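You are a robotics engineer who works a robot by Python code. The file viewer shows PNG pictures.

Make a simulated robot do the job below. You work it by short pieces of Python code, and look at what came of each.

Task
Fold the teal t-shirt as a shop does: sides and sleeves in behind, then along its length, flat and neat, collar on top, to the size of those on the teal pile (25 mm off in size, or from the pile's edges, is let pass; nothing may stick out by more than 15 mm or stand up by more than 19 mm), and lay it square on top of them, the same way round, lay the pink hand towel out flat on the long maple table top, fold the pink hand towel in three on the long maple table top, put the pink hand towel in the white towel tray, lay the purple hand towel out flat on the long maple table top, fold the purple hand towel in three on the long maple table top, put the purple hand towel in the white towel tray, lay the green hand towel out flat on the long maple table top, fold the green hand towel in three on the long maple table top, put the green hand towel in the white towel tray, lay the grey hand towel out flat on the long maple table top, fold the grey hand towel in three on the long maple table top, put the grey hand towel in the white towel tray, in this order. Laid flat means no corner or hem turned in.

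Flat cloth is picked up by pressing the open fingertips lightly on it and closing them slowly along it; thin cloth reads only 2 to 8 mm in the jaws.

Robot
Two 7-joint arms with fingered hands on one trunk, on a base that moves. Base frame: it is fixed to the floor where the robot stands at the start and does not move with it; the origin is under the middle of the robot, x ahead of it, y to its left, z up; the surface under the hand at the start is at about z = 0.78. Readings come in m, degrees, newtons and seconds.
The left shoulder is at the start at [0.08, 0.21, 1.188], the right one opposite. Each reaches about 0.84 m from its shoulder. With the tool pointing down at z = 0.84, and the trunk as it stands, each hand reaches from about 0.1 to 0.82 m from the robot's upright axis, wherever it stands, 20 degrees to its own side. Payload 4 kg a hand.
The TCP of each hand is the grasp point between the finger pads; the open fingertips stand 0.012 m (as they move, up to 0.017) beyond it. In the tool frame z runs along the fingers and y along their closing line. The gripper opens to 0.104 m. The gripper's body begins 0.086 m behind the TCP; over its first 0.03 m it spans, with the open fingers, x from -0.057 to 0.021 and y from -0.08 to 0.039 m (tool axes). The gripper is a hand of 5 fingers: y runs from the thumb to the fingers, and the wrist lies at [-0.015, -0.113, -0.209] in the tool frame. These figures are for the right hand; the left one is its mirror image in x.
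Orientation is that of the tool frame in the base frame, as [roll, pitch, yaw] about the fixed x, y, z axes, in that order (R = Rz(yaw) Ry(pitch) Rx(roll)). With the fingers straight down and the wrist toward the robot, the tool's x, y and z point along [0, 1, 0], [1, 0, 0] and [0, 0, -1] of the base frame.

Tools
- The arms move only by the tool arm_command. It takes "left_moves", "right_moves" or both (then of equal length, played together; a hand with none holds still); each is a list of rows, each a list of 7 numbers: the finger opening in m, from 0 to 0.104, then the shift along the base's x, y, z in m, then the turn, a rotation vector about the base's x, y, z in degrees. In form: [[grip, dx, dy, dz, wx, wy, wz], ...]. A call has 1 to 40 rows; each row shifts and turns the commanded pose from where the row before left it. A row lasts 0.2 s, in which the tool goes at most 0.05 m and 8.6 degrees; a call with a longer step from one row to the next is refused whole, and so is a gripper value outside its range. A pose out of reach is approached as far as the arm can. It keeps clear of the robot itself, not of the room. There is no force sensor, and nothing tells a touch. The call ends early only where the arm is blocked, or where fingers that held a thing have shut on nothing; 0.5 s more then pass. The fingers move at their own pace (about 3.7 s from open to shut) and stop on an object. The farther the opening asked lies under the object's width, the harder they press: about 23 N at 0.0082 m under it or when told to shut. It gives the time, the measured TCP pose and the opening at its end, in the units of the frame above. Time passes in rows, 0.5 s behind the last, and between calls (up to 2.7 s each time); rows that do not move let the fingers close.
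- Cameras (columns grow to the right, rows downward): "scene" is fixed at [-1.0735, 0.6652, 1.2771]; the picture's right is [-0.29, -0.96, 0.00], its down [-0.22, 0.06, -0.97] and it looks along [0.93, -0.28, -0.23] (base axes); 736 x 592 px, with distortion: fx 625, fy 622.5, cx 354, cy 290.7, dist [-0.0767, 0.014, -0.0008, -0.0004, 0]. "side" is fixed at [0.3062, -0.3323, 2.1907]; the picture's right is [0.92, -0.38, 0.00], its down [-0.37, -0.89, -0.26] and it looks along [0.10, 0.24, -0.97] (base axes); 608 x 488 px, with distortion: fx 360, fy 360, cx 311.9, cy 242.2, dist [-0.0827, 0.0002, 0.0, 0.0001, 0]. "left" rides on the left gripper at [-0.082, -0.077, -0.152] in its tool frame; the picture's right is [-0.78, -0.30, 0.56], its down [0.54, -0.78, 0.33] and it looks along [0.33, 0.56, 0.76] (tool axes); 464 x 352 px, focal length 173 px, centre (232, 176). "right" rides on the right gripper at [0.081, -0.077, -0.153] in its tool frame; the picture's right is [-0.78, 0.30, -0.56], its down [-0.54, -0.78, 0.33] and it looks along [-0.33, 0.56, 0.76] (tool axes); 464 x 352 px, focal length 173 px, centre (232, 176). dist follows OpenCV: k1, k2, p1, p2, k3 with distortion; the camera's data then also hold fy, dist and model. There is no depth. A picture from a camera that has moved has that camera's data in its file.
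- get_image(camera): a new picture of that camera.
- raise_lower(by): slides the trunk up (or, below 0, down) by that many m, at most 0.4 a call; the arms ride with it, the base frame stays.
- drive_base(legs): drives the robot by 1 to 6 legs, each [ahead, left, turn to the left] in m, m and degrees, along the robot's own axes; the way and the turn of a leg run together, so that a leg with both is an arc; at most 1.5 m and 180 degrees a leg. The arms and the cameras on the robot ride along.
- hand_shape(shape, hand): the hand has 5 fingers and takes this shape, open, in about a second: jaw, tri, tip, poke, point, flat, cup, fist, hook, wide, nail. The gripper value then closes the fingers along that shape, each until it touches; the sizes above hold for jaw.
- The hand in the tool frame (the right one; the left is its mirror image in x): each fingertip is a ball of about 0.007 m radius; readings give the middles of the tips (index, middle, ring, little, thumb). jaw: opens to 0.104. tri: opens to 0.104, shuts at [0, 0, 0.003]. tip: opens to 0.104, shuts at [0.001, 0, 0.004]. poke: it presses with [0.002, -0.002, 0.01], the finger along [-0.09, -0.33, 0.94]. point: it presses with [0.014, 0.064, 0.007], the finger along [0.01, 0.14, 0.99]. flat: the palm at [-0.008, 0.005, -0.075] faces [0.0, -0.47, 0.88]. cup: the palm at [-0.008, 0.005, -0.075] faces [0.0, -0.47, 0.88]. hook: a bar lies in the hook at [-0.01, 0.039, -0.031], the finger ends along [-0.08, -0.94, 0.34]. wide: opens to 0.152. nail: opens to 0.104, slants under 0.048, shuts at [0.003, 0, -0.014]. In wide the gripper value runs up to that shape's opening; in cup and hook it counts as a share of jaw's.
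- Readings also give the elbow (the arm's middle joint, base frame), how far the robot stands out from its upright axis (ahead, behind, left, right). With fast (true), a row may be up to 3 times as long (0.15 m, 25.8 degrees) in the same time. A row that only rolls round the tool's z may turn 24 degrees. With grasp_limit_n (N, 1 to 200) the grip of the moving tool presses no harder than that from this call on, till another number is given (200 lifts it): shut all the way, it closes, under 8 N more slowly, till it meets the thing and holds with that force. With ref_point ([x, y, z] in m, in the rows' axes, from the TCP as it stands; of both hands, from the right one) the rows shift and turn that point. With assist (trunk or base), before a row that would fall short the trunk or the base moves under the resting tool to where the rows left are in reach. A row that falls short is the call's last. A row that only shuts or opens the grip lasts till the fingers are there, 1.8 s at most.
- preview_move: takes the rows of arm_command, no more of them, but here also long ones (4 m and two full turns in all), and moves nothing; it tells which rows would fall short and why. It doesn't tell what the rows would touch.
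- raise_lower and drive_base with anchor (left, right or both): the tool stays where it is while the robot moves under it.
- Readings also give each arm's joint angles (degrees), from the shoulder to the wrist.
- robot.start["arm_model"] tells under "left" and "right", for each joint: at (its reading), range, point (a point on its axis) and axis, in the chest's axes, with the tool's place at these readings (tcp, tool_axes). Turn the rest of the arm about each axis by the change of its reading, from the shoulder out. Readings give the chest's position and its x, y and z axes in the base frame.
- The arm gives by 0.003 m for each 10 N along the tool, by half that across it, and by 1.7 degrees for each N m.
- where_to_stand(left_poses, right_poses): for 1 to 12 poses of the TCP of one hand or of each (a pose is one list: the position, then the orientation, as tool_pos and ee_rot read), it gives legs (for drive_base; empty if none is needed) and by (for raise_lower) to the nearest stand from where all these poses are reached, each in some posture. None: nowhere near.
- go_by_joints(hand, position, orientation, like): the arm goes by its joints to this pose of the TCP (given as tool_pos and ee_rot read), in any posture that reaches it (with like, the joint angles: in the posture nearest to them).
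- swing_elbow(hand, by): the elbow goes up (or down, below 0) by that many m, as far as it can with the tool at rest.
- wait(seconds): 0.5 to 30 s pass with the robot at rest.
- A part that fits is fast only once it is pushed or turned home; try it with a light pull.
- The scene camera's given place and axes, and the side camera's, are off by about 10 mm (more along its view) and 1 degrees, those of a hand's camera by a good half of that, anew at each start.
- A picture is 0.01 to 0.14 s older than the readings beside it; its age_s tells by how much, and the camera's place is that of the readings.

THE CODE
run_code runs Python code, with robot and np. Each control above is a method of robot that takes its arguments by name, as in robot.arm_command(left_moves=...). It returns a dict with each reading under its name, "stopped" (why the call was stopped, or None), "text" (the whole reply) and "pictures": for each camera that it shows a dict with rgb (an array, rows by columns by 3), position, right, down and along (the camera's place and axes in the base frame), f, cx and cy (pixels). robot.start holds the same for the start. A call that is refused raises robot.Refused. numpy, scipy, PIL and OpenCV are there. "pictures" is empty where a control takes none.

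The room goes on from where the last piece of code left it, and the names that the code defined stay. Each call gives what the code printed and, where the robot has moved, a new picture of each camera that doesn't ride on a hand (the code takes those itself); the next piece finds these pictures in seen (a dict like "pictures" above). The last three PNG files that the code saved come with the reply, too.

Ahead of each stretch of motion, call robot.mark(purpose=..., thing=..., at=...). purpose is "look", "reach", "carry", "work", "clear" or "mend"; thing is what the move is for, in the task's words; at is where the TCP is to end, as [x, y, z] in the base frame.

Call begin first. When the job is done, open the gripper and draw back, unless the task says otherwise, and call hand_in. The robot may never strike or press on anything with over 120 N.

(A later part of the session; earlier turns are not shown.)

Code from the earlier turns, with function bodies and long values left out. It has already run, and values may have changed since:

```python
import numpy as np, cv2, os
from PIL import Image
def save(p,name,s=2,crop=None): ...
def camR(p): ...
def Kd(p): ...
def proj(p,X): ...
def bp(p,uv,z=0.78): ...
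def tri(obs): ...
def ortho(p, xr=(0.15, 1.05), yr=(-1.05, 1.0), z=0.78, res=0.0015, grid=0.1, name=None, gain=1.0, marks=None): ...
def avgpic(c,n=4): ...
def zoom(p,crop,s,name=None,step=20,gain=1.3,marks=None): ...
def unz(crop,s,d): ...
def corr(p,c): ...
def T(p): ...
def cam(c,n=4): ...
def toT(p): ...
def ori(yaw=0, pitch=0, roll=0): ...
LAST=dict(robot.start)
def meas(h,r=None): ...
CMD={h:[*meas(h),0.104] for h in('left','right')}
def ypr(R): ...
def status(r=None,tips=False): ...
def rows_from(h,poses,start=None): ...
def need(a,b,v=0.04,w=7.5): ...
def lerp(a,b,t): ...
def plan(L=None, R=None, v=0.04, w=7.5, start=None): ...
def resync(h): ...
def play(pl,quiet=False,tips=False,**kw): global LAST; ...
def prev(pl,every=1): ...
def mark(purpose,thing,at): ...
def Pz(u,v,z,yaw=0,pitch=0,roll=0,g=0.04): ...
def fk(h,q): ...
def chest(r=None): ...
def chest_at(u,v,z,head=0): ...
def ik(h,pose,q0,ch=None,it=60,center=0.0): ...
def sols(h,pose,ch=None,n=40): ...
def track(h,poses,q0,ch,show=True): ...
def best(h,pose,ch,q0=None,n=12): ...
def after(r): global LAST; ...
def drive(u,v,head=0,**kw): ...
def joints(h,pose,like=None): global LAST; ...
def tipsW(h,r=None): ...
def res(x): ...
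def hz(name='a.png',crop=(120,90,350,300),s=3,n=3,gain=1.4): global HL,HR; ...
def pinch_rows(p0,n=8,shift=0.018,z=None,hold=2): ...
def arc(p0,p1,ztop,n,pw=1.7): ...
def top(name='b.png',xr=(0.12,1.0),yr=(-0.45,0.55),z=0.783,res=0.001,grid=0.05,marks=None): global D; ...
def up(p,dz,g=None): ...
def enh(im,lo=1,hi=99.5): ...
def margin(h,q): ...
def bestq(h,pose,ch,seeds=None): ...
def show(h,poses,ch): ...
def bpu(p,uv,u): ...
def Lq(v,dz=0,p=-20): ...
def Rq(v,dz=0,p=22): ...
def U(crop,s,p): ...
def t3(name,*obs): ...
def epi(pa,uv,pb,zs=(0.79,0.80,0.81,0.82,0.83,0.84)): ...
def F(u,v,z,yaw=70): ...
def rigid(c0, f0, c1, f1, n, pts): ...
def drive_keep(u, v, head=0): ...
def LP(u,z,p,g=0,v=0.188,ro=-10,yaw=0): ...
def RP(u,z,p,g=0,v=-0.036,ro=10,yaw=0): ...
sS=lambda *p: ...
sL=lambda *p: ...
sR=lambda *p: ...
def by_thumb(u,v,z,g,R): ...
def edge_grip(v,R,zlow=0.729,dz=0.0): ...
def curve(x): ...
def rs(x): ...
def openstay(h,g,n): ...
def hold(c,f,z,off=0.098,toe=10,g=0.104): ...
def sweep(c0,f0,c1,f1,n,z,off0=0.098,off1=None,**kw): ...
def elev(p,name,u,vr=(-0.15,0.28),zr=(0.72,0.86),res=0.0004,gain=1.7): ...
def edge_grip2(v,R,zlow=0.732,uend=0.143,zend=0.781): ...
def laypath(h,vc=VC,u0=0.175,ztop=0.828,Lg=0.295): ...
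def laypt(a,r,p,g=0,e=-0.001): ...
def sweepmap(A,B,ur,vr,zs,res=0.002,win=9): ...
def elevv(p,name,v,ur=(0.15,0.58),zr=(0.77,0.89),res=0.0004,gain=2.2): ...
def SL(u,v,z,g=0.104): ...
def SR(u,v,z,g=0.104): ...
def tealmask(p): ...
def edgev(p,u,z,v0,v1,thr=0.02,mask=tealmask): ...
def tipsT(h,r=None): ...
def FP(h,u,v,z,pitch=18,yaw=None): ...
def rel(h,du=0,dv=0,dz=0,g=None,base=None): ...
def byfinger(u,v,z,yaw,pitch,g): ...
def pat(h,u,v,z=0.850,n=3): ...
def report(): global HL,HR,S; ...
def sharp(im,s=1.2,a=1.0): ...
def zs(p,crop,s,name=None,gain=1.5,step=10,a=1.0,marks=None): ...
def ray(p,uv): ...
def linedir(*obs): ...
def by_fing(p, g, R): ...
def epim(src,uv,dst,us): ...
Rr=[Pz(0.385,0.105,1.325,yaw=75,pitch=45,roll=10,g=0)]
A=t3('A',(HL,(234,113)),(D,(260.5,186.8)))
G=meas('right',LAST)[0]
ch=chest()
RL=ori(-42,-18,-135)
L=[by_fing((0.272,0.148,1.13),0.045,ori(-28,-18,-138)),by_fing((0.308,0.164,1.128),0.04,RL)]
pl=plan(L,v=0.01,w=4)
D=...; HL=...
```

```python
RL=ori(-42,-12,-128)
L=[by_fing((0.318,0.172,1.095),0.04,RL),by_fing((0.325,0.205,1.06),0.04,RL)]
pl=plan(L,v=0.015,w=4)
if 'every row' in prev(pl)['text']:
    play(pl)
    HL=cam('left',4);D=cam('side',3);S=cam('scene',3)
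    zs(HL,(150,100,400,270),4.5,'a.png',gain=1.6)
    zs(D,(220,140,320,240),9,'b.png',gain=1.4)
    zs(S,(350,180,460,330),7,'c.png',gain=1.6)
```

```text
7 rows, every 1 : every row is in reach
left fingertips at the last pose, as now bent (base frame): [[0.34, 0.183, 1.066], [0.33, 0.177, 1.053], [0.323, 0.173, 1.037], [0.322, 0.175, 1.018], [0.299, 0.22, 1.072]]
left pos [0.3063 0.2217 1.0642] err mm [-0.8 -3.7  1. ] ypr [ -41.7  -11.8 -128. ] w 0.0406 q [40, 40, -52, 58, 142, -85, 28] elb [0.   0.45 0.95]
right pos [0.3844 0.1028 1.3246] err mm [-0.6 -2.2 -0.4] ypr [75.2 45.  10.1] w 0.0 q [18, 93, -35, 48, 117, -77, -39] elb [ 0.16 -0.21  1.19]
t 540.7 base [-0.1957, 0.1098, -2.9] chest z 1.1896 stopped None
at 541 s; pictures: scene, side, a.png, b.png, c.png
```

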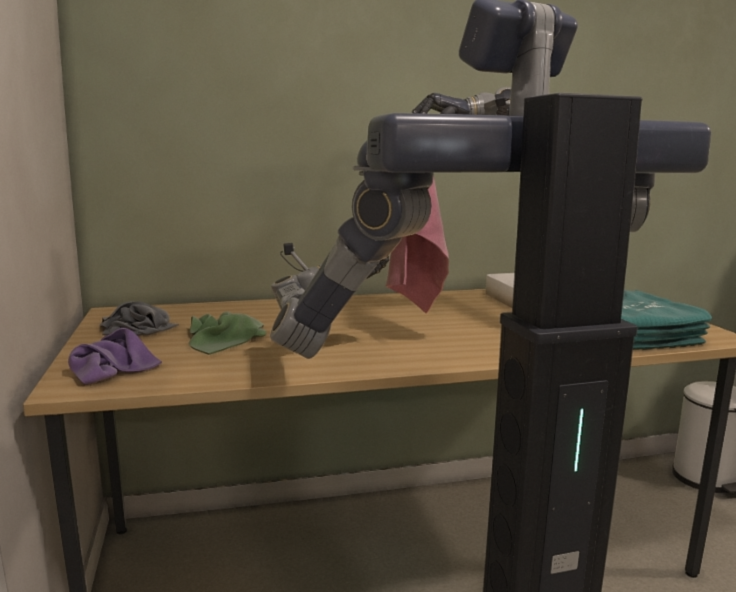

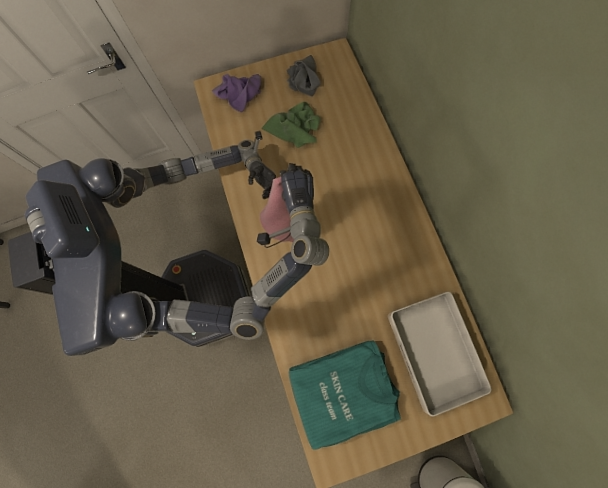

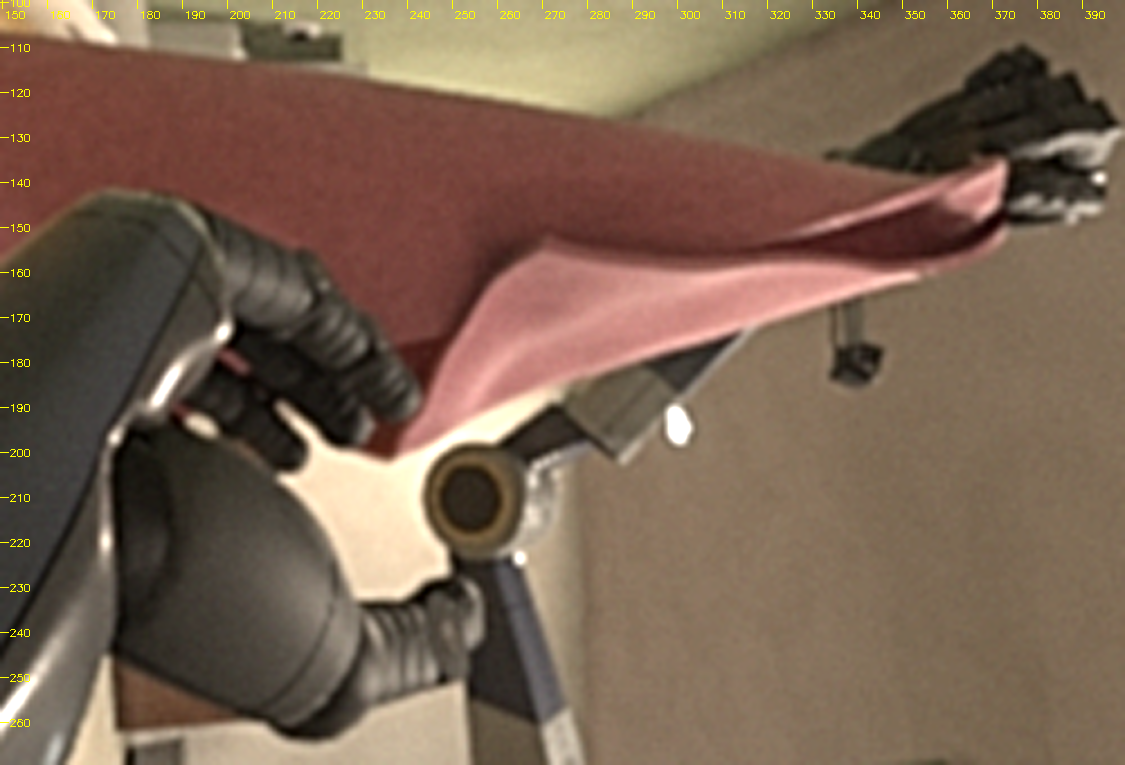

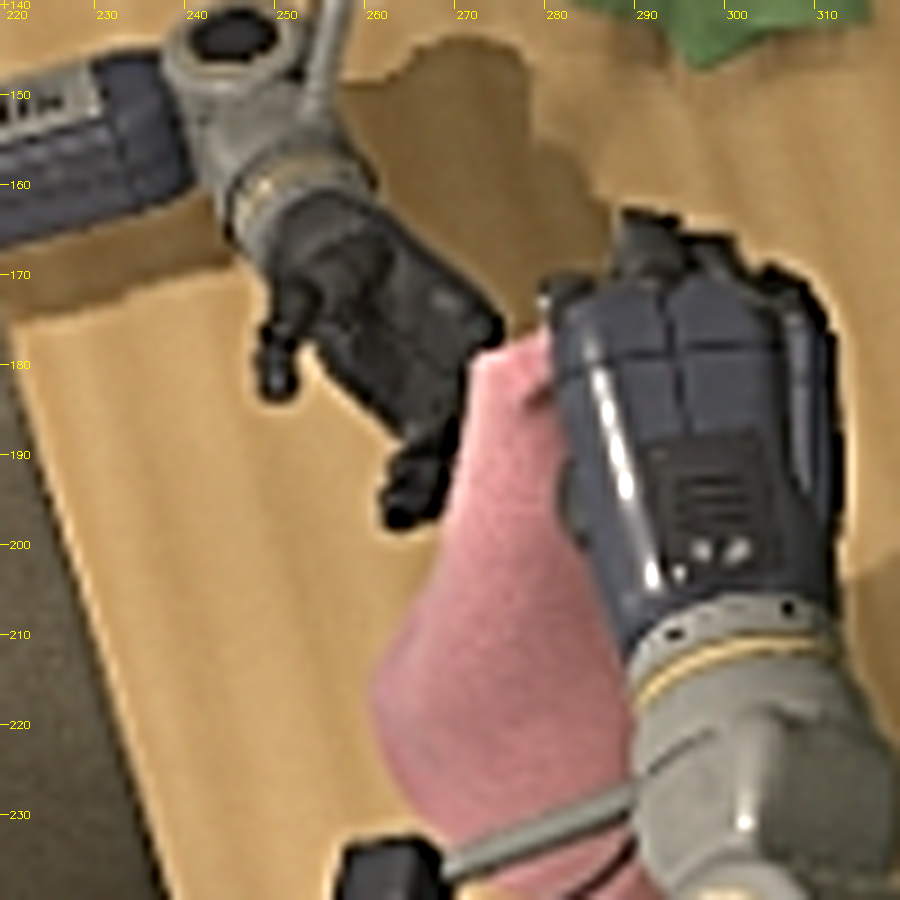

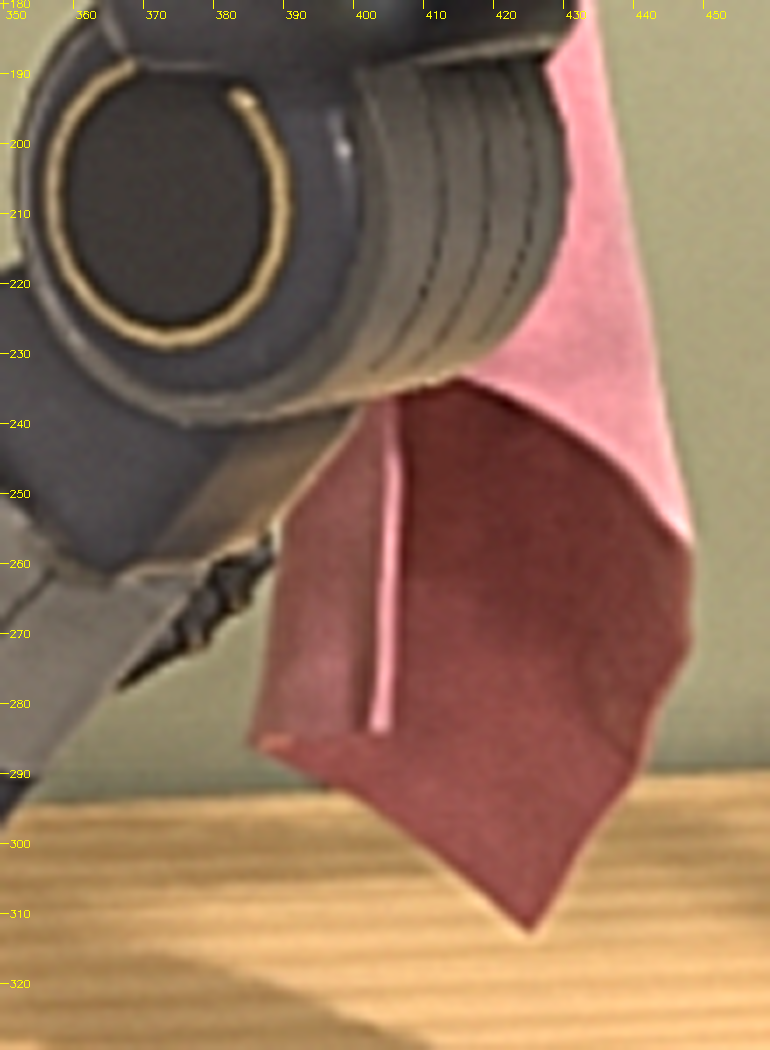

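```python
q=toT(HL); o=np.array(q['position']); G=meas('right',LAST)[0]
for nm,uv in[('A',(271,152)),('e1',(258,162)),('e2',(250,175)),('e3',(243,191))]:
    d=ray(q,uv)[0]
    print(nm)
    for t in np.arange(0.20,0.33,0.02):
        X=o+t*d; print('  ',round(t,2),np.round(X,3),round(np.linalg.norm(X-G),3),np.round(proj(toT(S),X)[0],1),np.round(proj(toT(D),X)[0],1))
t3('BD',(S,(405,240)),(HL,(243,175)))
```

```text
A
   0.2 [0.366 0.208 1.106] 0.243 [376.1 218.4] [274.3 178.4]
   0.22 [0.366 0.188 1.112] 0.23 [383.6 215.7] [276.  182.6]
   0.24 [0.367 0.169 1.118] 0.218 [391.1 213.1] [277.8 186.8]
   0.26 [0.368 0.15  1.124] 0.207 [398.6 210.5] [279.5 191.2]
   0.28 [0.368 0.131 1.13 ] 0.198 [406.  207.8] [281.3 195.6]
   0.3 [0.369 0.112 1.136] 0.19 [413.4 205.2] [283.1 200.1]
   0.32 [0.369 0.093 1.142] 0.184 [420.8 202.6] [285.  204.7]
e1
   0.2 [0.355 0.204 1.092] 0.256 [378.7 224.7] [272.1 182.2]
   0.22 [0.355 0.184 1.096] 0.244 [386.5 222.6] [273.5 186.7]
   0.24 [0.354 0.165 1.101] 0.234 [394.4 220.6] [275.  191.3]
   0.26 [0.354 0.145 1.105] 0.225 [402.1 218.5] [276.5 196.1]
   0.28 [0.353 0.126 1.11 ] 0.218 [409.9 216.5] [278.  200.8]
   0.3 [0.353 0.106 1.115] 0.212 [417.6 214.5] [279.5 205.7]
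   0.32 [0.352 0.087 1.119] 0.208 [425.2 212.4] [281.1 210.7]
e2
   0.2 [0.341 0.203 1.082] 0.266 [380.7 229.3] [268.4 184.9]
   0.22 [0.339 0.183 1.086] 0.256 [388.8 227.7] [269.4 189.7]
   0.24 [0.337 0.163 1.089] 0.247 [396.9 226.1] [270.4 194.6]
   0.26 [0.335 0.144 1.093] 0.24 [404.9 224.5] [271.5 199.6]
   0.28 [0.333 0.124 1.097] 0.234 [412.9 222.9] [272.6 204.7]
   0.3 [0.331 0.105 1.101] 0.23 [420.9 221.3] [273.7 209.8]
   0.32 [0.329 0.085 1.104] 0.228 [428.9 219.7] [274.8 215. ]
e3
   0.2 [0.323 0.204 1.073] 0.278 [382.2 234. ] [263.6 187.3]
   0.22 [0.319 0.184 1.076] 0.27 [390.5 232.8] [264.1 192.4]
   0.24 [0.315 0.165 1.079] 0.263 [398.8 231.7] [264.6 197.5]
   0.26 [0.312 0.145 1.082] 0.257 [407.1 230.5] [265.1 202.7]
   0.28 [0.308 0.126 1.084] 0.253 [415.5 229.3] [265.6 207.9]
   0.3 [0.304 0.106 1.087] 0.251 [423.8 228.2] [266.1 213.3]
   0.32 [0.301 0.087 1.09 ] 0.25 [432.1 227. ] [266.6 218.7]
BD [0.333 0.146 1.069] [[-0.9, -5.5], [-8.9, 2.1]]
at 541 s; pictures: none, as the robot has not moved
```

```python
mark('reach','pink hand towel',(0.355,0.147,1.12))
RL=ori(-40,-14,-135)
L=[by_fing((0.322,0.145,1.055),0.045,RL),by_fing((0.347,0.122,1.075),0.045,RL),by_fing((0.36,0.127,1.10),0.045,RL),by_fing((0.365,0.131,1.12),0.045,RL)]
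pl=plan(L,v=0.015,w=4)
if 'every row' in prev(pl)['text']:
    play(pl)
    HL=cam('left',4)
    zs(HL,(150,100,400,270),4.5,'a.png',gain=1.6)
    print(np.round(tipsT('left'),3))
```

```text
11 rows, every 1 : every row is in reach
left fingertips at the last pose, as now bent (base frame): [[0.373, 0.108, 1.126], [0.363, 0.102, 1.114], [0.354, 0.096, 1.1], [0.351, 0.097, 1.08], [0.331, 0.143, 1.134]]
left pos [0.343  0.1482 1.1249] err mm [-1.3 -3.9  0.5] ypr [ -40.2  -14.1 -134.6] w 0.0441 q [29, 41, -47, 66, 142, -67, 37] elb [0.03 0.42 0.96]
right pos [0.3845 0.1026 1.3246] err mm [-0.5 -2.4 -0.4] ypr [75.2 45.  10.1] w 0.0 q [18, 93, -35, 48, 117, -77, -39] elb [ 0.16 -0.21  1.19]
t 543.6 base [-0.1957, 0.1098, -2.9] chest z 1.1898 stopped None
[[0.368 0.129 1.125]
 [0.357 0.123 1.112]
 [0.349 0.117 1.1  ]
 [0.346 0.118 1.079]
 [0.32  0.166 1.135]]
at 544 s; pictures: scene, side, a.png
```

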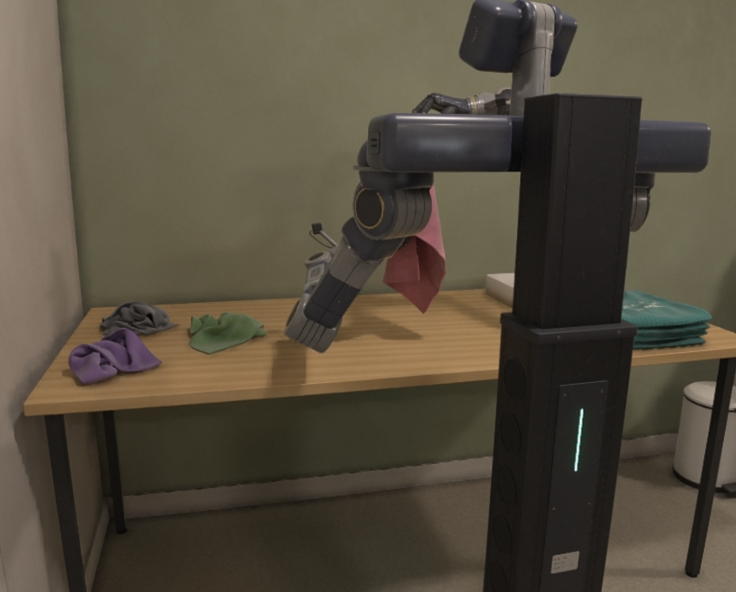

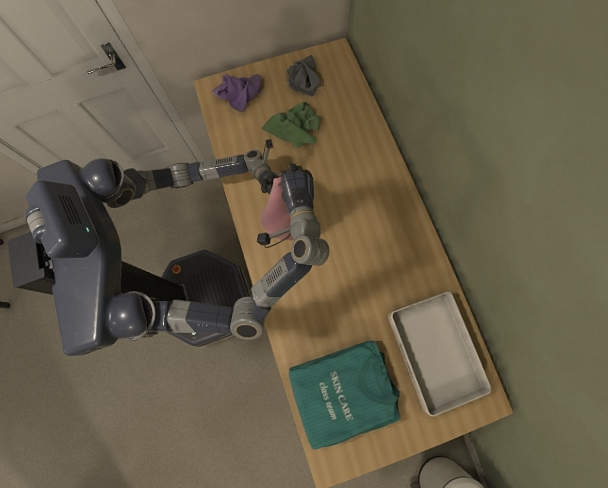

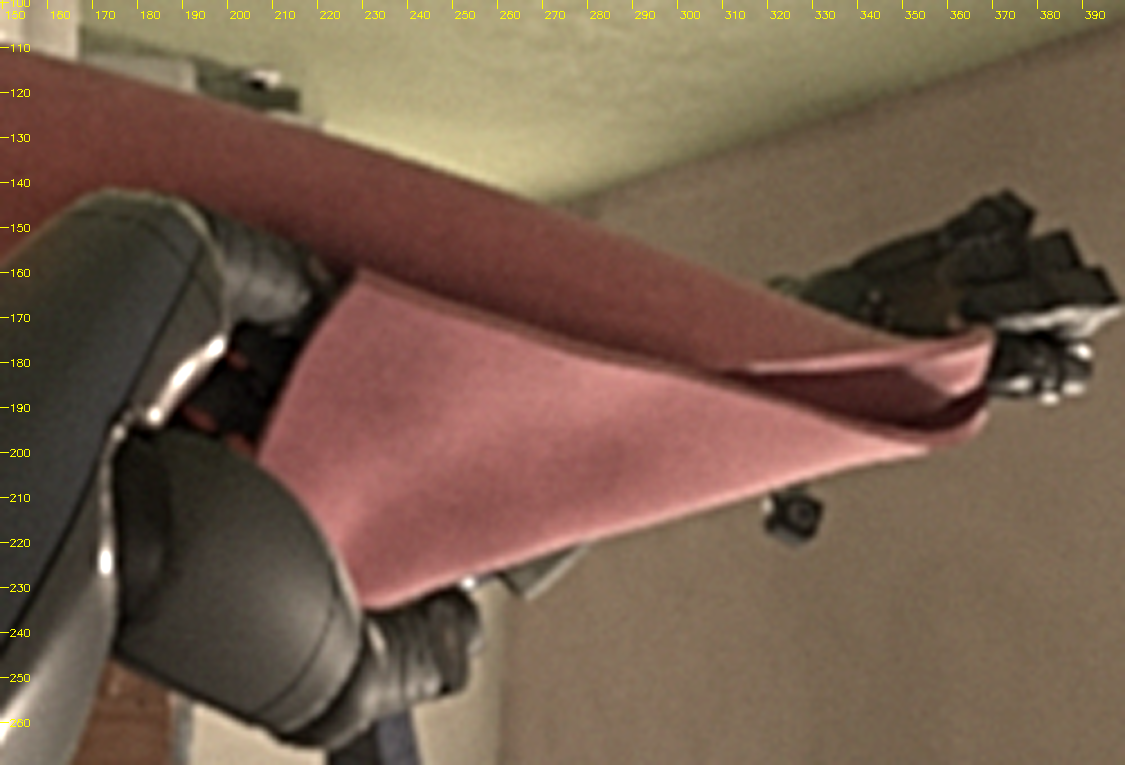

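```python
f0=np.array([0.365,0.131,1.12]); f1=np.array([0.365,0.142,1.121])
pl={'left':[by_fing(f0+(f1-f0)*(i+1)/9,max(0,0.045-0.005*(i+1)),RL) for i in range(9)]}
pl['left']+=[pl['left'][-1]]*3
play(pl)
HL=cam('left',4)
zs(HL,(150,100,400,270),4.5,'a.png',gain=1.6)
```

```text
left pos [0.3602 0.1449 1.1202] err mm [-0.9 -4.   0.3] ypr [ -40.1  -14.1 -134.6] w 0.0 q [26, 43, -45, 60, 143, -68, 35] elb [0.04 0.41 0.96]
right pos [0.3845 0.1025 1.3246] err mm [-0.5 -2.5 -0.4] ypr [75.2 45.  10.1] w 0.0 q [18, 93, -35, 48, 117, -77, -39] elb [ 0.16 -0.21  1.19]
t 548.3 base [-0.1957, 0.1098, -2.9] chest z 1.1898 stopped None
at 548 s; pictures: scene, side, a.png
```

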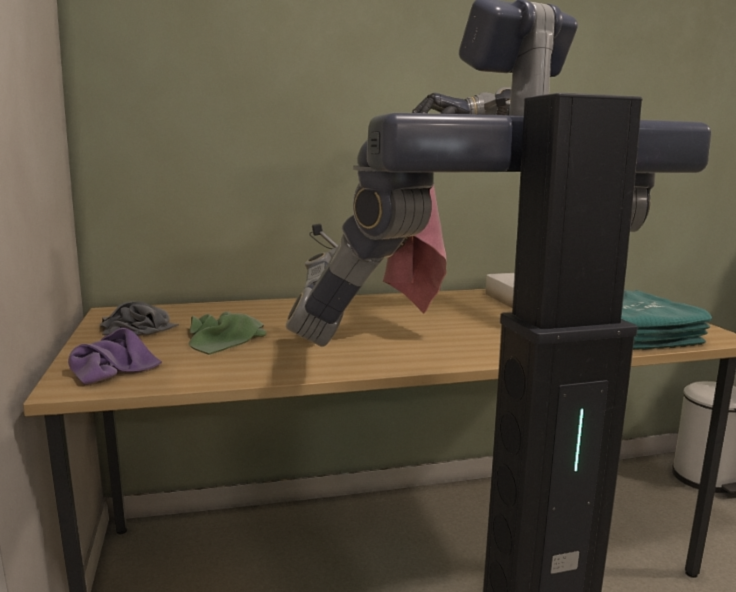

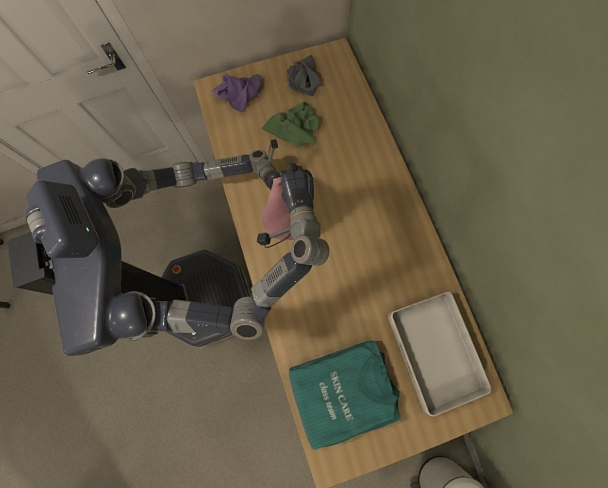

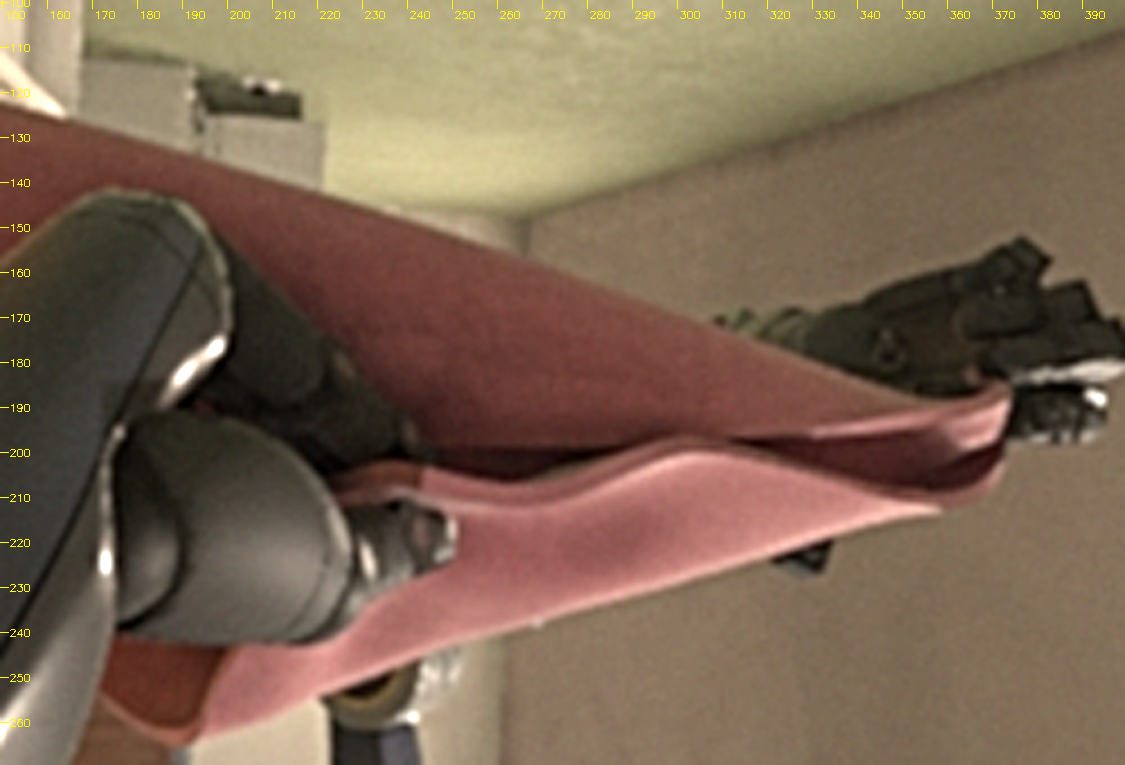

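```python
for h in('left','right'): 
    g=CMD[h][2]; resync(h); CMD[h][2]=g
print(CMD['left'][0],CMD['right'][0],CMD['left'][2])
VC=0.09
def TW(u,z,pitch,d=0.23,vc=None,yl=-35,yr=20,rl=-10,rr=5,g=0):
    vc=VC if vc is None else vc
    return Pz(u,vc+d/2,z,yaw=yl,pitch=pitch,roll=rl,g=g),Pz(u,vc-d/2,z,yaw=yr,pitch=pitch,roll=rr,g=g)
mid=(Pz(0.38,0.21,1.20,yaw=-30,pitch=5,roll=-85,g=0),Pz(0.40,0.03,1.30,yaw=50,pitch=45,roll=10,g=0))
W=[mid,TW(0.45,1.25,45,rl=-25),TW(0.63,1.20,60),TW(0.45,1.05,45),TW(0.30,0.88,35),TW(0.22,0.81,35)]
pl=plan([w[0] for w in W],[w[1] for w in W],v=0.06,w=12)
for h in pl:
    print(h); track(h,pl[h],LAST[h+'_joint angles'],chest(),show=True)
print([round(float(np.linalg.norm(a[0]-b[0])),3) for a,b in zip(pl['left'],pl['right'])])
```

```text
[0.36016792 0.14492977 1.1202    ] [0.38449662 0.10248117 1.3246    ] 0
left
    [0.36 0.16 1.14] [ 20  46 -28  57 128 -77  35] elb [0.06 0.39 0.97] m 36 e 0.0
    [0.37 0.17 1.15] [ 19  51 -21  55 120 -82  32] elb [0.08 0.39 0.98] m 33 e 0.0
    [0.37 0.18 1.17] [ 19  56 -19  52 115 -86  27] elb [0.1  0.4  1.01] m 29 e 0.0
    [0.38 0.2  1.18] [ 21  62 -19  50 112 -88  22] elb [0.11 0.41 1.03] m 27 e 0.0
    [0.38 0.21 1.2 ] [ 23  68 -21  48 110 -90  16] elb [0.12 0.42 1.06] m 25 e 0.0
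    [0.39 0.21 1.21] [ 24  70 -22  50 108 -87   9] elb [0.12 0.43 1.07] m 28 e 0.0
    [0.4  0.21 1.22] [ 24  72 -23  52 105 -83   3] elb [0.12 0.43 1.08] m 32 e 0.0
    [0.42 0.21 1.23] [ 24  73 -23  55 101 -79  -4] elb [0.13 0.44 1.09] m 36 e 0.0
    [0.43 0.21 1.23] [ 25  74 -24  58  97 -75 -10] elb [0.13 0.44 1.09] m 40 e 0.0
    [0.44 0.21 1.24] [ 25  74 -24  61  94 -70 -15] elb [0.13 0.44 1.09] m 45 e 0.0
    [0.45 0.2  1.25] [ 25  73 -25  65  90 -65 -22] elb [0.13 0.44 1.09] m 50 e 0.0
    [0.5  0.2  1.24] [ 21  74 -23  57  89 -60 -32] elb [0.13 0.42 1.09] m 50 e 0.0
    [0.54 0.2  1.23] [ 16  75 -19  46  90 -55 -44] elb [0.15 0.4  1.09] m 44 e 0.0
    [0.59 0.2  1.21] [ 11  78 -13  32  93 -51 -60] elb [0.16 0.37 1.11] m 30 e 0.0
    [0.63 0.2  1.2 ] [  6  89  -1   4  98 -50 -87] elb [0.17 0.35 1.17] m 2 e 0.0
    [0.59 0.2  1.16] [ 10  70  -9  38  88 -48 -64] elb [0.15 0.36 1.07] m 36 e 0.0
    [0.54 0.2  1.12] [ 13  59 -14  56  81 -50 -52] elb [0.11 0.38 1.02] m 54 e 0.0
    [0.5  0.2  1.09] [ 17  50 -17  69  75 -52 -44] elb [0.08 0.38 0.98] m 63 e 0.0
    [0.45 0.2  1.05] [ 21  41 -20  80  70 -55 -39] elb [0.04 0.38 0.95] m 60 e 0.0
    [0.41 0.2  1.01] [ 24  32 -22  87  68 -56 -40] elb [0.   0.38 0.93] m 59 e 0.0
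    [0.38 0.2  0.97] [ 27  23 -23  93  66 -58 -43] elb [-0.04  0.36  0.91] m 54 e 0.0
    [0.34 0.2  0.92] [ 30  14 -24  97  64 -59 -47] elb [-0.08  0.34  0.89] m 50 e 0.0
    [0.3  0.2  0.88] [ 33   5 -24 100  63 -61 -54] elb [-0.12  0.32  0.89] m 47 e 0.0
    [0.26 0.2  0.84] [ 36  -5 -21 101  65 -63 -64] elb [-0.17  0.29  0.89] m 46 e 0.0
    [0.22 0.2  0.81] [ 37 -14 -17 101  68 -65 -76] elb [-0.2   0.26  0.9 ] m 46 e 0.0
right
    [0.39 0.09 1.32] [ 19  89 -31  54 109 -75 -35] elb [ 0.16 -0.21  1.17] m 35 e 0.0
    [0.39 0.07 1.31] [ 21  87 -30  60 104 -73 -30] elb [ 0.16 -0.22  1.15] m 37 e 0.0
    [0.39 0.06 1.31] [ 24  84 -29  65 100 -71 -25] elb [ 0.15 -0.24  1.14] m 40 e 0.0
    [0.4  0.04 1.3 ] [ 26  82 -30  70  95 -68 -21] elb [ 0.14 -0.25  1.13] m 42 e 0.0
    [0.4  0.03 1.3 ] [ 29  81 -30  74  91 -66 -17] elb [ 0.14 -0.26  1.12] m 43 e 0.0
    [0.41 0.02 1.29] [ 31  79 -32  78  86 -63 -12] elb [ 0.13 -0.27  1.12] m 45 e 0.0
    [0.42 0.01 1.28] [ 32  78 -34  82  80 -60  -7] elb [ 0.12 -0.27  1.11] m 46 e 0.0
    [0.43 0.   1.27] [ 34  77 -36  85  73 -58  -1] elb [ 0.12 -0.28  1.11] m 47 e 0.0
    [ 0.43 -0.01  1.27] [ 35  76 -39  88  65 -57   5] elb [ 0.11 -0.28  1.1 ] m 48 e 0.0
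    [ 0.44 -0.02  1.26] [ 35  76 -41  90  57 -56  12] elb [ 0.11 -0.28  1.1 ] m 48 e 0.0
    [ 0.45 -0.03  1.25] [ 35  75 -42  92  48 -56  18] elb [ 0.11 -0.28  1.1 ] m 49 e 0.0
    [ 0.5  -0.03  1.24] [ 32  72 -43  83  47 -46  13] elb [ 0.11 -0.27  1.08] m 52 e 0.0
    [ 0.54 -0.03  1.23] [ 29  72 -44  73  50 -35   5] elb [ 0.12 -0.25  1.08] m 52 e 0.0
    [ 0.59 -0.03  1.21] [ 25  73 -45  61  60 -23  -7] elb [ 0.13 -0.24  1.09] m 51 e 0.0
    [ 0.63 -0.03  1.2 ] [ 19  75 -44  45  91 -15 -41] elb [ 0.15 -0.21  1.1 ] m 43 e 0.0
    [ 0.59 -0.03  1.16] [ 28  70 -54  62  63 -16  -7] elb [ 0.12 -0.25  1.08] m 54 e 0.0
    [ 0.54 -0.03  1.12] [ 33  61 -52  75  49 -23   3] elb [ 0.09 -0.26  1.03] m 63 e 0.0
    [ 0.5  -0.03  1.09] [ 37  52 -53  86  42 -30   6] elb [ 0.06 -0.26  1.  ] m 61 e 0.0
    [ 0.45 -0.03  1.05] [ 43  44 -56  95  38 -35   6] elb [ 0.02 -0.26  0.97] m 52 e 0.0
    [ 0.41 -0.03  1.01] [ 49  35 -60 101  35 -36   2] elb [-0.02 -0.25  0.94] m 46 e 0.0
    [ 0.38 -0.03  0.97] [ 59  24 -67 106  35 -37  -6] elb [-0.07 -0.22  0.91] m 41 e 0.0
    [ 0.34 -0.03  0.92] [ 72   8 -72 109  39 -42 -26] elb [-0.13 -0.15  0.89] m 35 e 0.0
    [ 0.3  -0.03  0.88] [ 72 -14 -57 110  42 -51 -52] elb [-0.16 -0.04  0.9 ] m 35 e 0.0
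    [ 0.26 -0.03  0.84] [ 63 -25 -40 111  51 -53 -70] elb [-0.19  0.01  0.92] m 36 e 0.0
    [ 0.22 -0.03  0.81] [ 57 -32 -27 109  61 -53 -84] elb [-0.22  0.03  0.94] m 34 e 0.0
[0.198, 0.191, 0.19, 0.196, 0.207, 0.207, 0.208, 0.211, 0.216, 0.222, 0.23, 0.23, 0.23, 0.23, 0.23, 0.23, 0.23, 0.23, 0.23, 0.23, 0.23, 0.23, 0.23, 0.23, 0.23]
at 548 s; pictures: none, as the robot has not moved
```

```python
mark('work','pink hand towel',(0.50,0.205,1.23))
W=[mid,TW(0.50,1.23,45,d=0.232,yl=-20,rl=-40,yr=10,rr=10)]
pl=plan([w[0] for w in W],[w[1] for w in W],v=0.025,w=7)
if 'every row' in prev(pl)['text']:
    play(pl)
    HL=cam('left',3);HR=cam('right',3);D=cam('side',3);S=cam('scene',3)
    Image.fromarray(np.hstack([zoom(HL,(0,0,464,352),1.5,step=50),zoom(HR,(0,0,464,352),1.5,step=50)])).save('a.png')
    zs(S,(320,130,520,350),4,'b.png',gain=1.5)
```

```text
18 rows, every 1 : every row is in reach
left fingertips at the last pose, as now bent (base frame): [[0.512, 0.167, 1.233], [0.523, 0.174, 1.226], [0.532, 0.188, 1.219], [0.542, 0.205, 1.219], [0.507, 0.173, 1.222]]
right fingertips at the last pose, as now bent (base frame): [[0.502, -0.051, 1.23], [0.505, -0.07, 1.227], [0.504, -0.084, 1.226], [0.499, -0.102, 1.234], [0.494, -0.058, 1.221]]
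left pos [0.5008 0.2055 1.23  ] err mm [ 0.8 -0.5  0. ] ypr [-19.8  45.  -40.4] w 0.0 q [28, 76, -41, 56, 109, -49, -24] elb [0.12 0.46 1.1 ]
right pos [ 0.4997 -0.0266  1.2293] err mm [-0.3 -0.6 -0.7] ypr [ 9.8 45.1 10.4] w 0.0 q [37, 81, -56, 84, 42, -45, 36] elb [ 0.11 -0.3   1.13]
t 553.0 base [-0.1957, 0.1098, -2.9] chest z 1.1895 stopped None
at 553 s; pictures: scene, side, a.png, b.png
```

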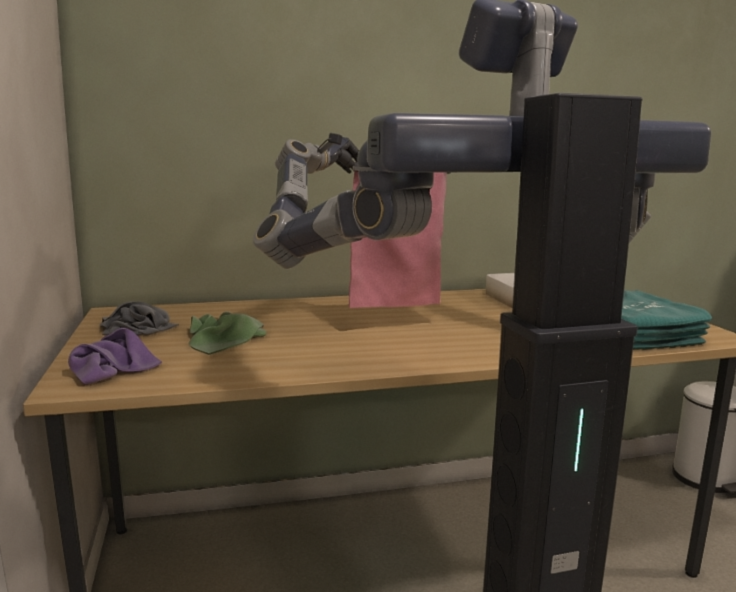

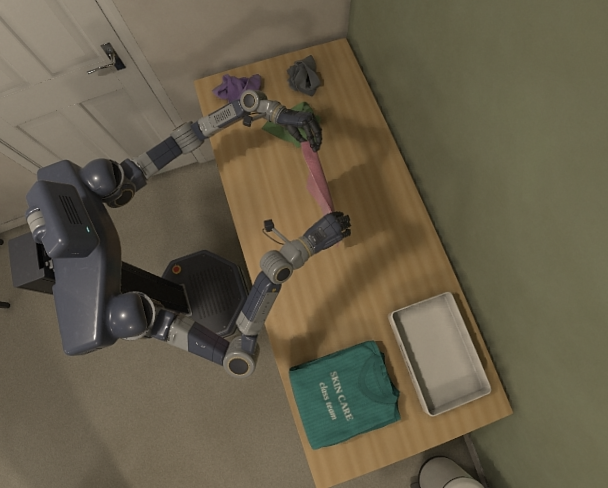

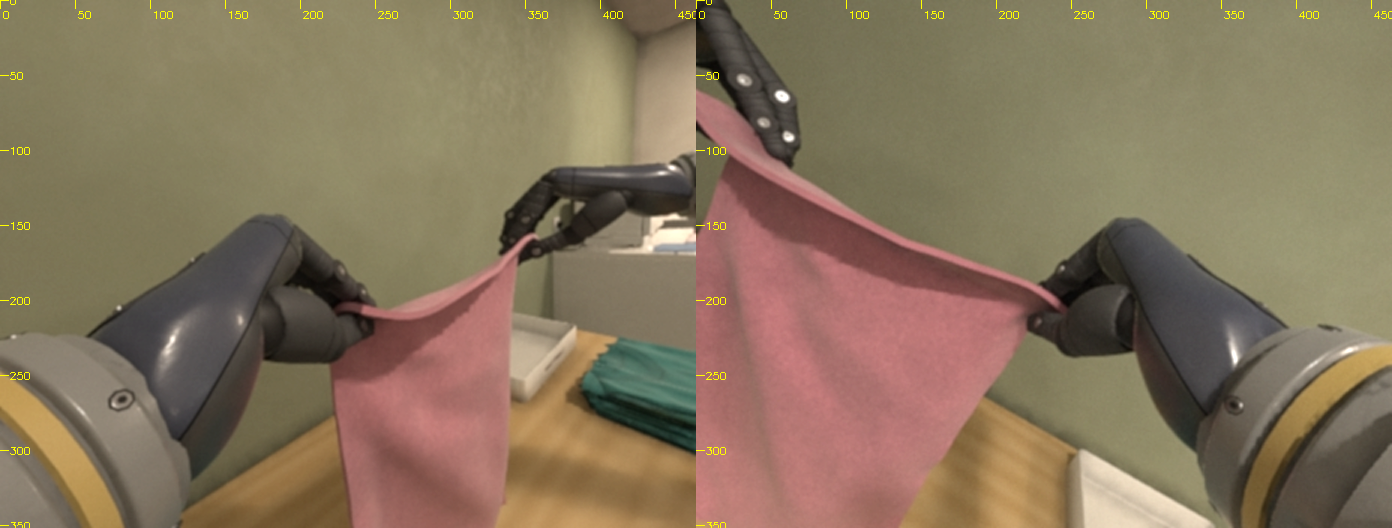

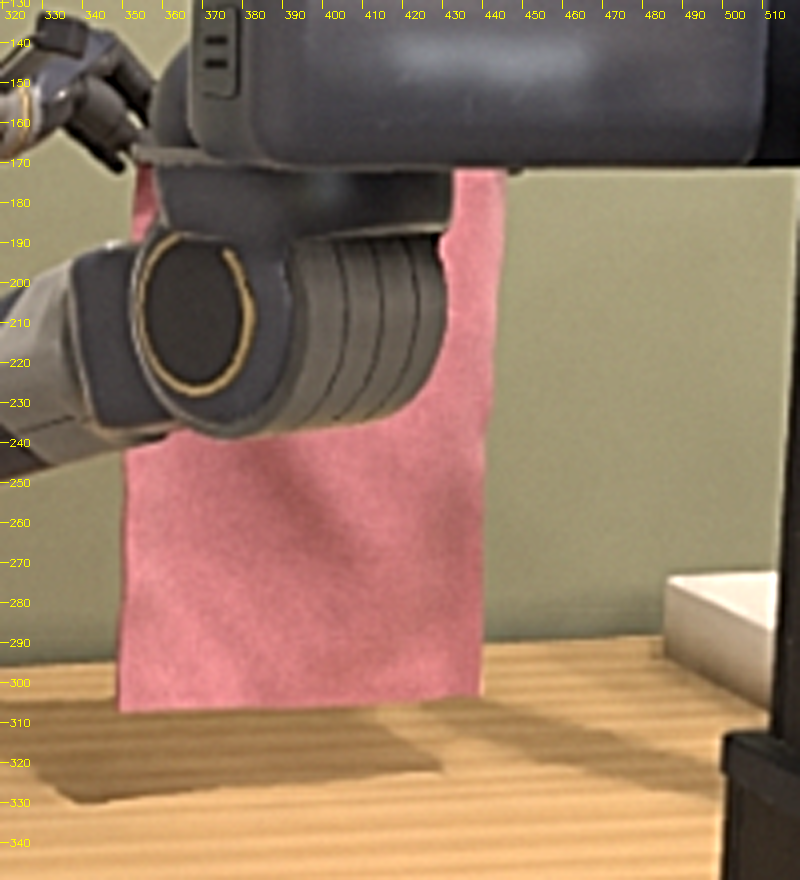

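```python
print(bpu(S,(349,307.3),0.51),bpu(S,(440,303.3),0.51))
kw=dict(d=0.235,yl=-20,rl=-38,yr=10,rr=10)
W=[TW(0.62,1.195,58,**kw),TW(0.58,1.15,52,**kw),TW(0.45,1.02,38,**kw),TW(0.33,0.90,25,**kw),TW(0.265,0.835,20,**kw),TW(0.235,0.818,18,**kw)]
pl=plan([w[0] for w in W],[w[1] for w in W],v=[0.025,0.025,0.03,0.03,0.022,0.015],w=7)
for h in pl:
    w,qs=track(h,pl[h],LAST[h+'_joint angles'],chest(),show=False); print(h,round(w),np.round(qs[-1]))
r=prev(pl)
```

```text
[[0.51       0.24310025 0.84665815]] [[ 0.51       -0.01978139  0.84380385]]
left -24 [ 31.  -1. -14.  95.  63. -74. -38.]
right 32 [ 53. -22. -40. 115.  23. -54. -35.]
30 rows, every 1 : left hand would fall short: row 5, 6 (row 5: joint 4 at its end (1 is at the shoulder); short by 0.004 m and 0.0 degrees; another posture of the arm reaches the last pose; with assist the robot looks for a place from which the rows are in reach)
left fingertips at the last pose, as now bent (base frame): [[0.248, 0.183, 0.82], [0.255, 0.194, 0.809], [0.261, 0.21, 0.803], [0.271, 0.227, 0.803], [0.242, 0.192, 0.814]]
right fingertips at the last pose, as now bent (base frame): [[0.237, -0.035, 0.815], [0.238, -0.054, 0.813], [0.237, -0.069, 0.812], [0.236, -0.086, 0.823], [0.226, -0.044, 0.811]]
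at 556 s; pictures: scene, side
```

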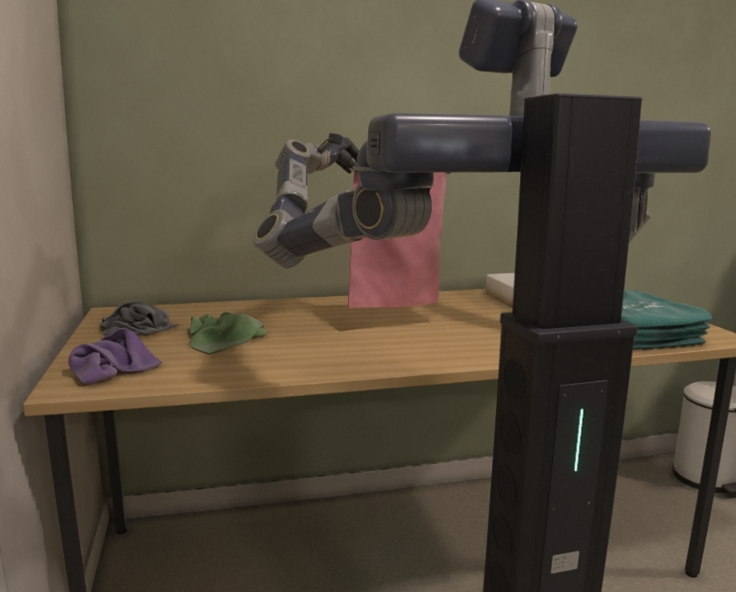

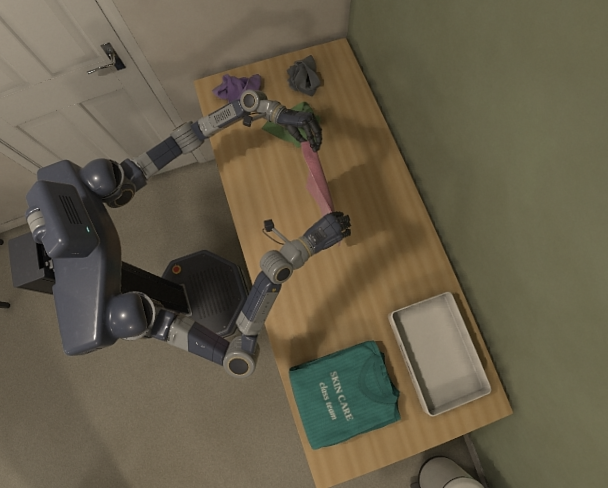

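```python
kw=dict(d=0.235,yl=-15,rl=-38,yr=10,rr=10)
W=[TW(0.605,1.19,55,**dict(kw,yl=-5)),TW(0.565,1.14,48,**dict(kw,yl=-8)),TW(0.44,1.015,33,**kw),TW(0.325,0.90,20,**kw),TW(0.258,0.837,14,**kw),TW(0.225,0.818,12,**kw)]
pl=plan([w[0] for w in W],[w[1] for w in W],v=[0.025,0.025,0.03,0.03,0.022,0.015],w=7)
mark('work','pink hand towel',(0.225,0.207,0.818))
if 'every row' in prev(pl)['text']:
    play(pl,tips=True)
    hz('a.png',crop=(100,40,400,320),s=2.3)
    top('b.png',(0.1,0.75),(-0.2,0.4),0.785,0.0008,0.05)
```

```text
28 rows, every 1 : every row is in reach
left fingertips at the last pose, as now bent (base frame): [[0.239, 0.183, 0.82], [0.244, 0.195, 0.809], [0.248, 0.211, 0.803], [0.257, 0.23, 0.802], [0.231, 0.192, 0.814]]
right fingertips at the last pose, as now bent (base frame): [[0.227, -0.035, 0.815], [0.228, -0.054, 0.812], [0.226, -0.069, 0.812], [0.227, -0.086, 0.823], [0.215, -0.044, 0.812]]
left pos [0.2252 0.2064 0.8185] err mm [ 0.2 -1.1  0.5] ypr [-15.3  12.2 -38.3] w 0.0 q [101, 24, -108, 100, 71, -50, -16] elb [-0.17  0.43  0.92]
   tips [[-0.0071, 0.0039, 0.0051], [0.0099, 0.0029, 0.0062], [0.0274, -0.0002, -0.0005], [0.0432, 0.0024, -0.0123], [-0.0001, -0.007, 0.0039]] low z [0.8127 0.8014 0.7952 0.7953 0.8071]
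right pos [ 0.2236 -0.028   0.8183] err mm [-1.4 -0.5  0.3] ypr [ 9.9 12.3 10.1] w 0.0 q [92, 39, -123, 117, 11, -46, 40] elb [-0.14 -0.3   0.96]
   tips [[0.0059, 0.005, 0.0053], [-0.0135, 0.0031, 0.0037], [-0.027, -0.0002, 0.0013], [-0.0422, 0.0004, -0.0132], [-0.0013, -0.008, 0.0043]] low z [0.8083 0.8061 0.8054 0.8168 0.8052]
t 561.6 base [-0.1957, 0.1099, -2.9] chest z 1.1898 stopped None
at 562 s; pictures: scene, side, a.png, b.png
```

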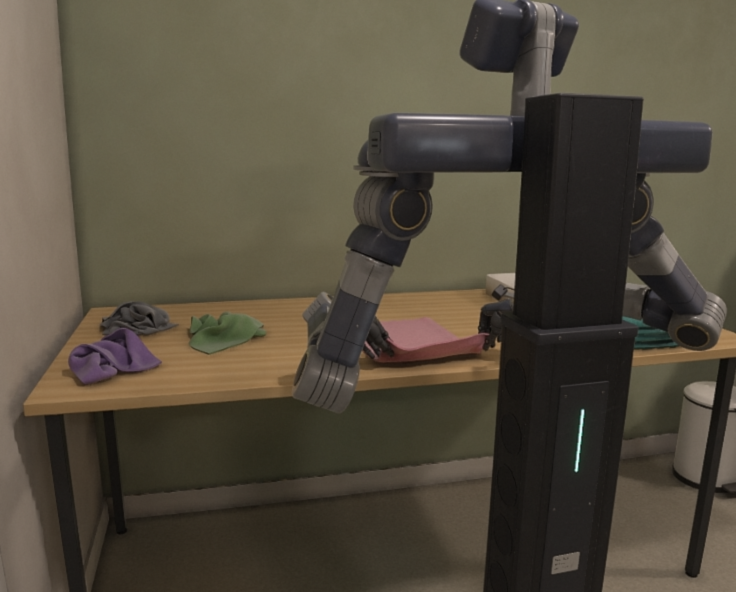

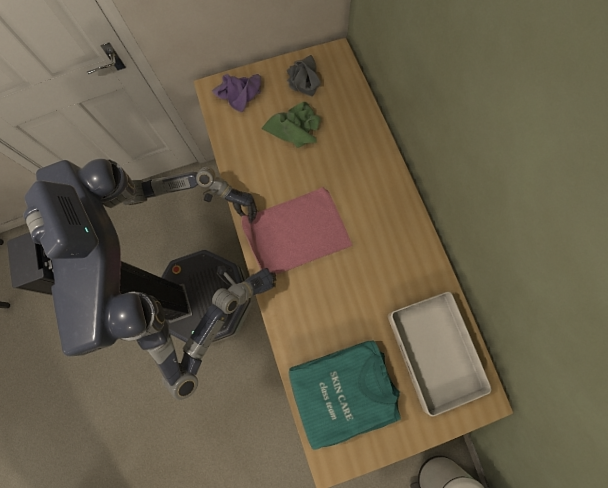

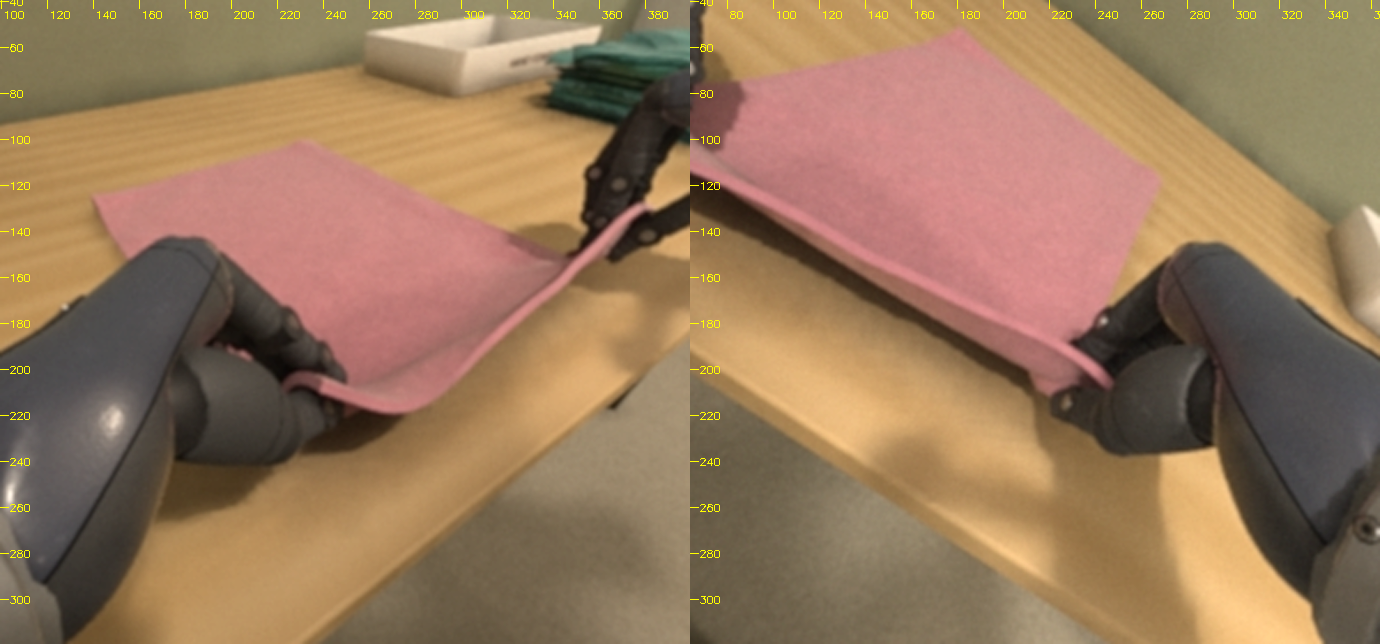

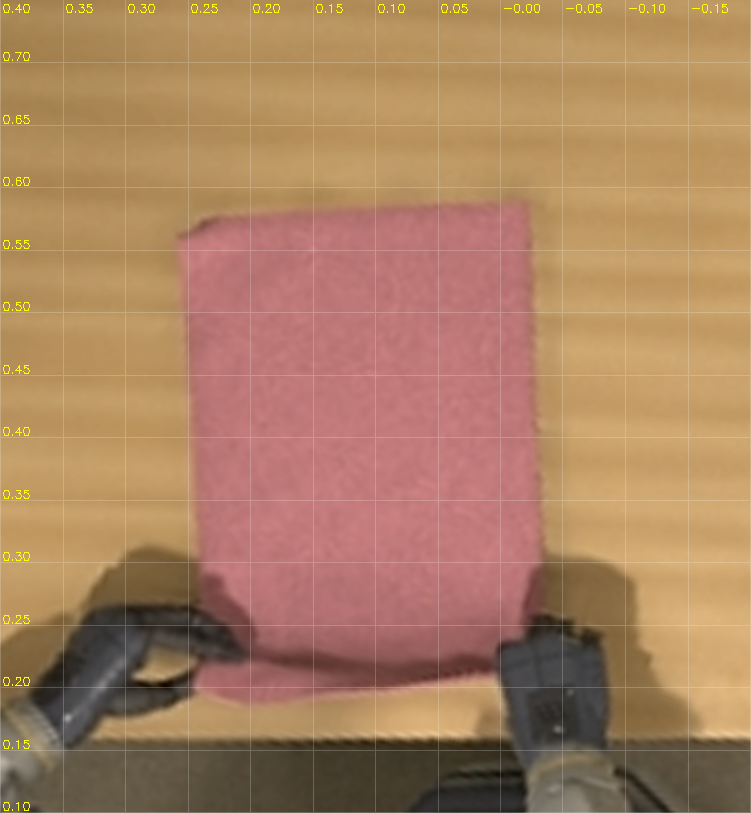

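```python
HL=cam('left',8);HR=cam('right',8);D=cam('side',10);S=cam('scene',6)
X=[0.57,0.25,0.785]
ims=[]
for p,r,s in[(HL,22,12),(HR,22,12),(D,14,19),(S,22,12)]:
    c=proj(toT(p),X)[0]; print(c)
    c=np.round(c).astype(int); c[0]=max(c[0],r)
    ims.append(cv2.resize(zs(p,(c[0]-r,c[1]-r,c[0]+r,c[1]+r),s,gain=1.4),(528,528)))
Image.fromarray(np.vstack([np.hstack(ims[:2]),np.hstack(ims[2:])])).save('a.png')
```

```text
[141.01561279 125.57904232]
[184.95869497  55.42075328]
[325.33032976 187.64973982]
[342.09588213 323.11425914]
at 562 s; pictures: a.png
```

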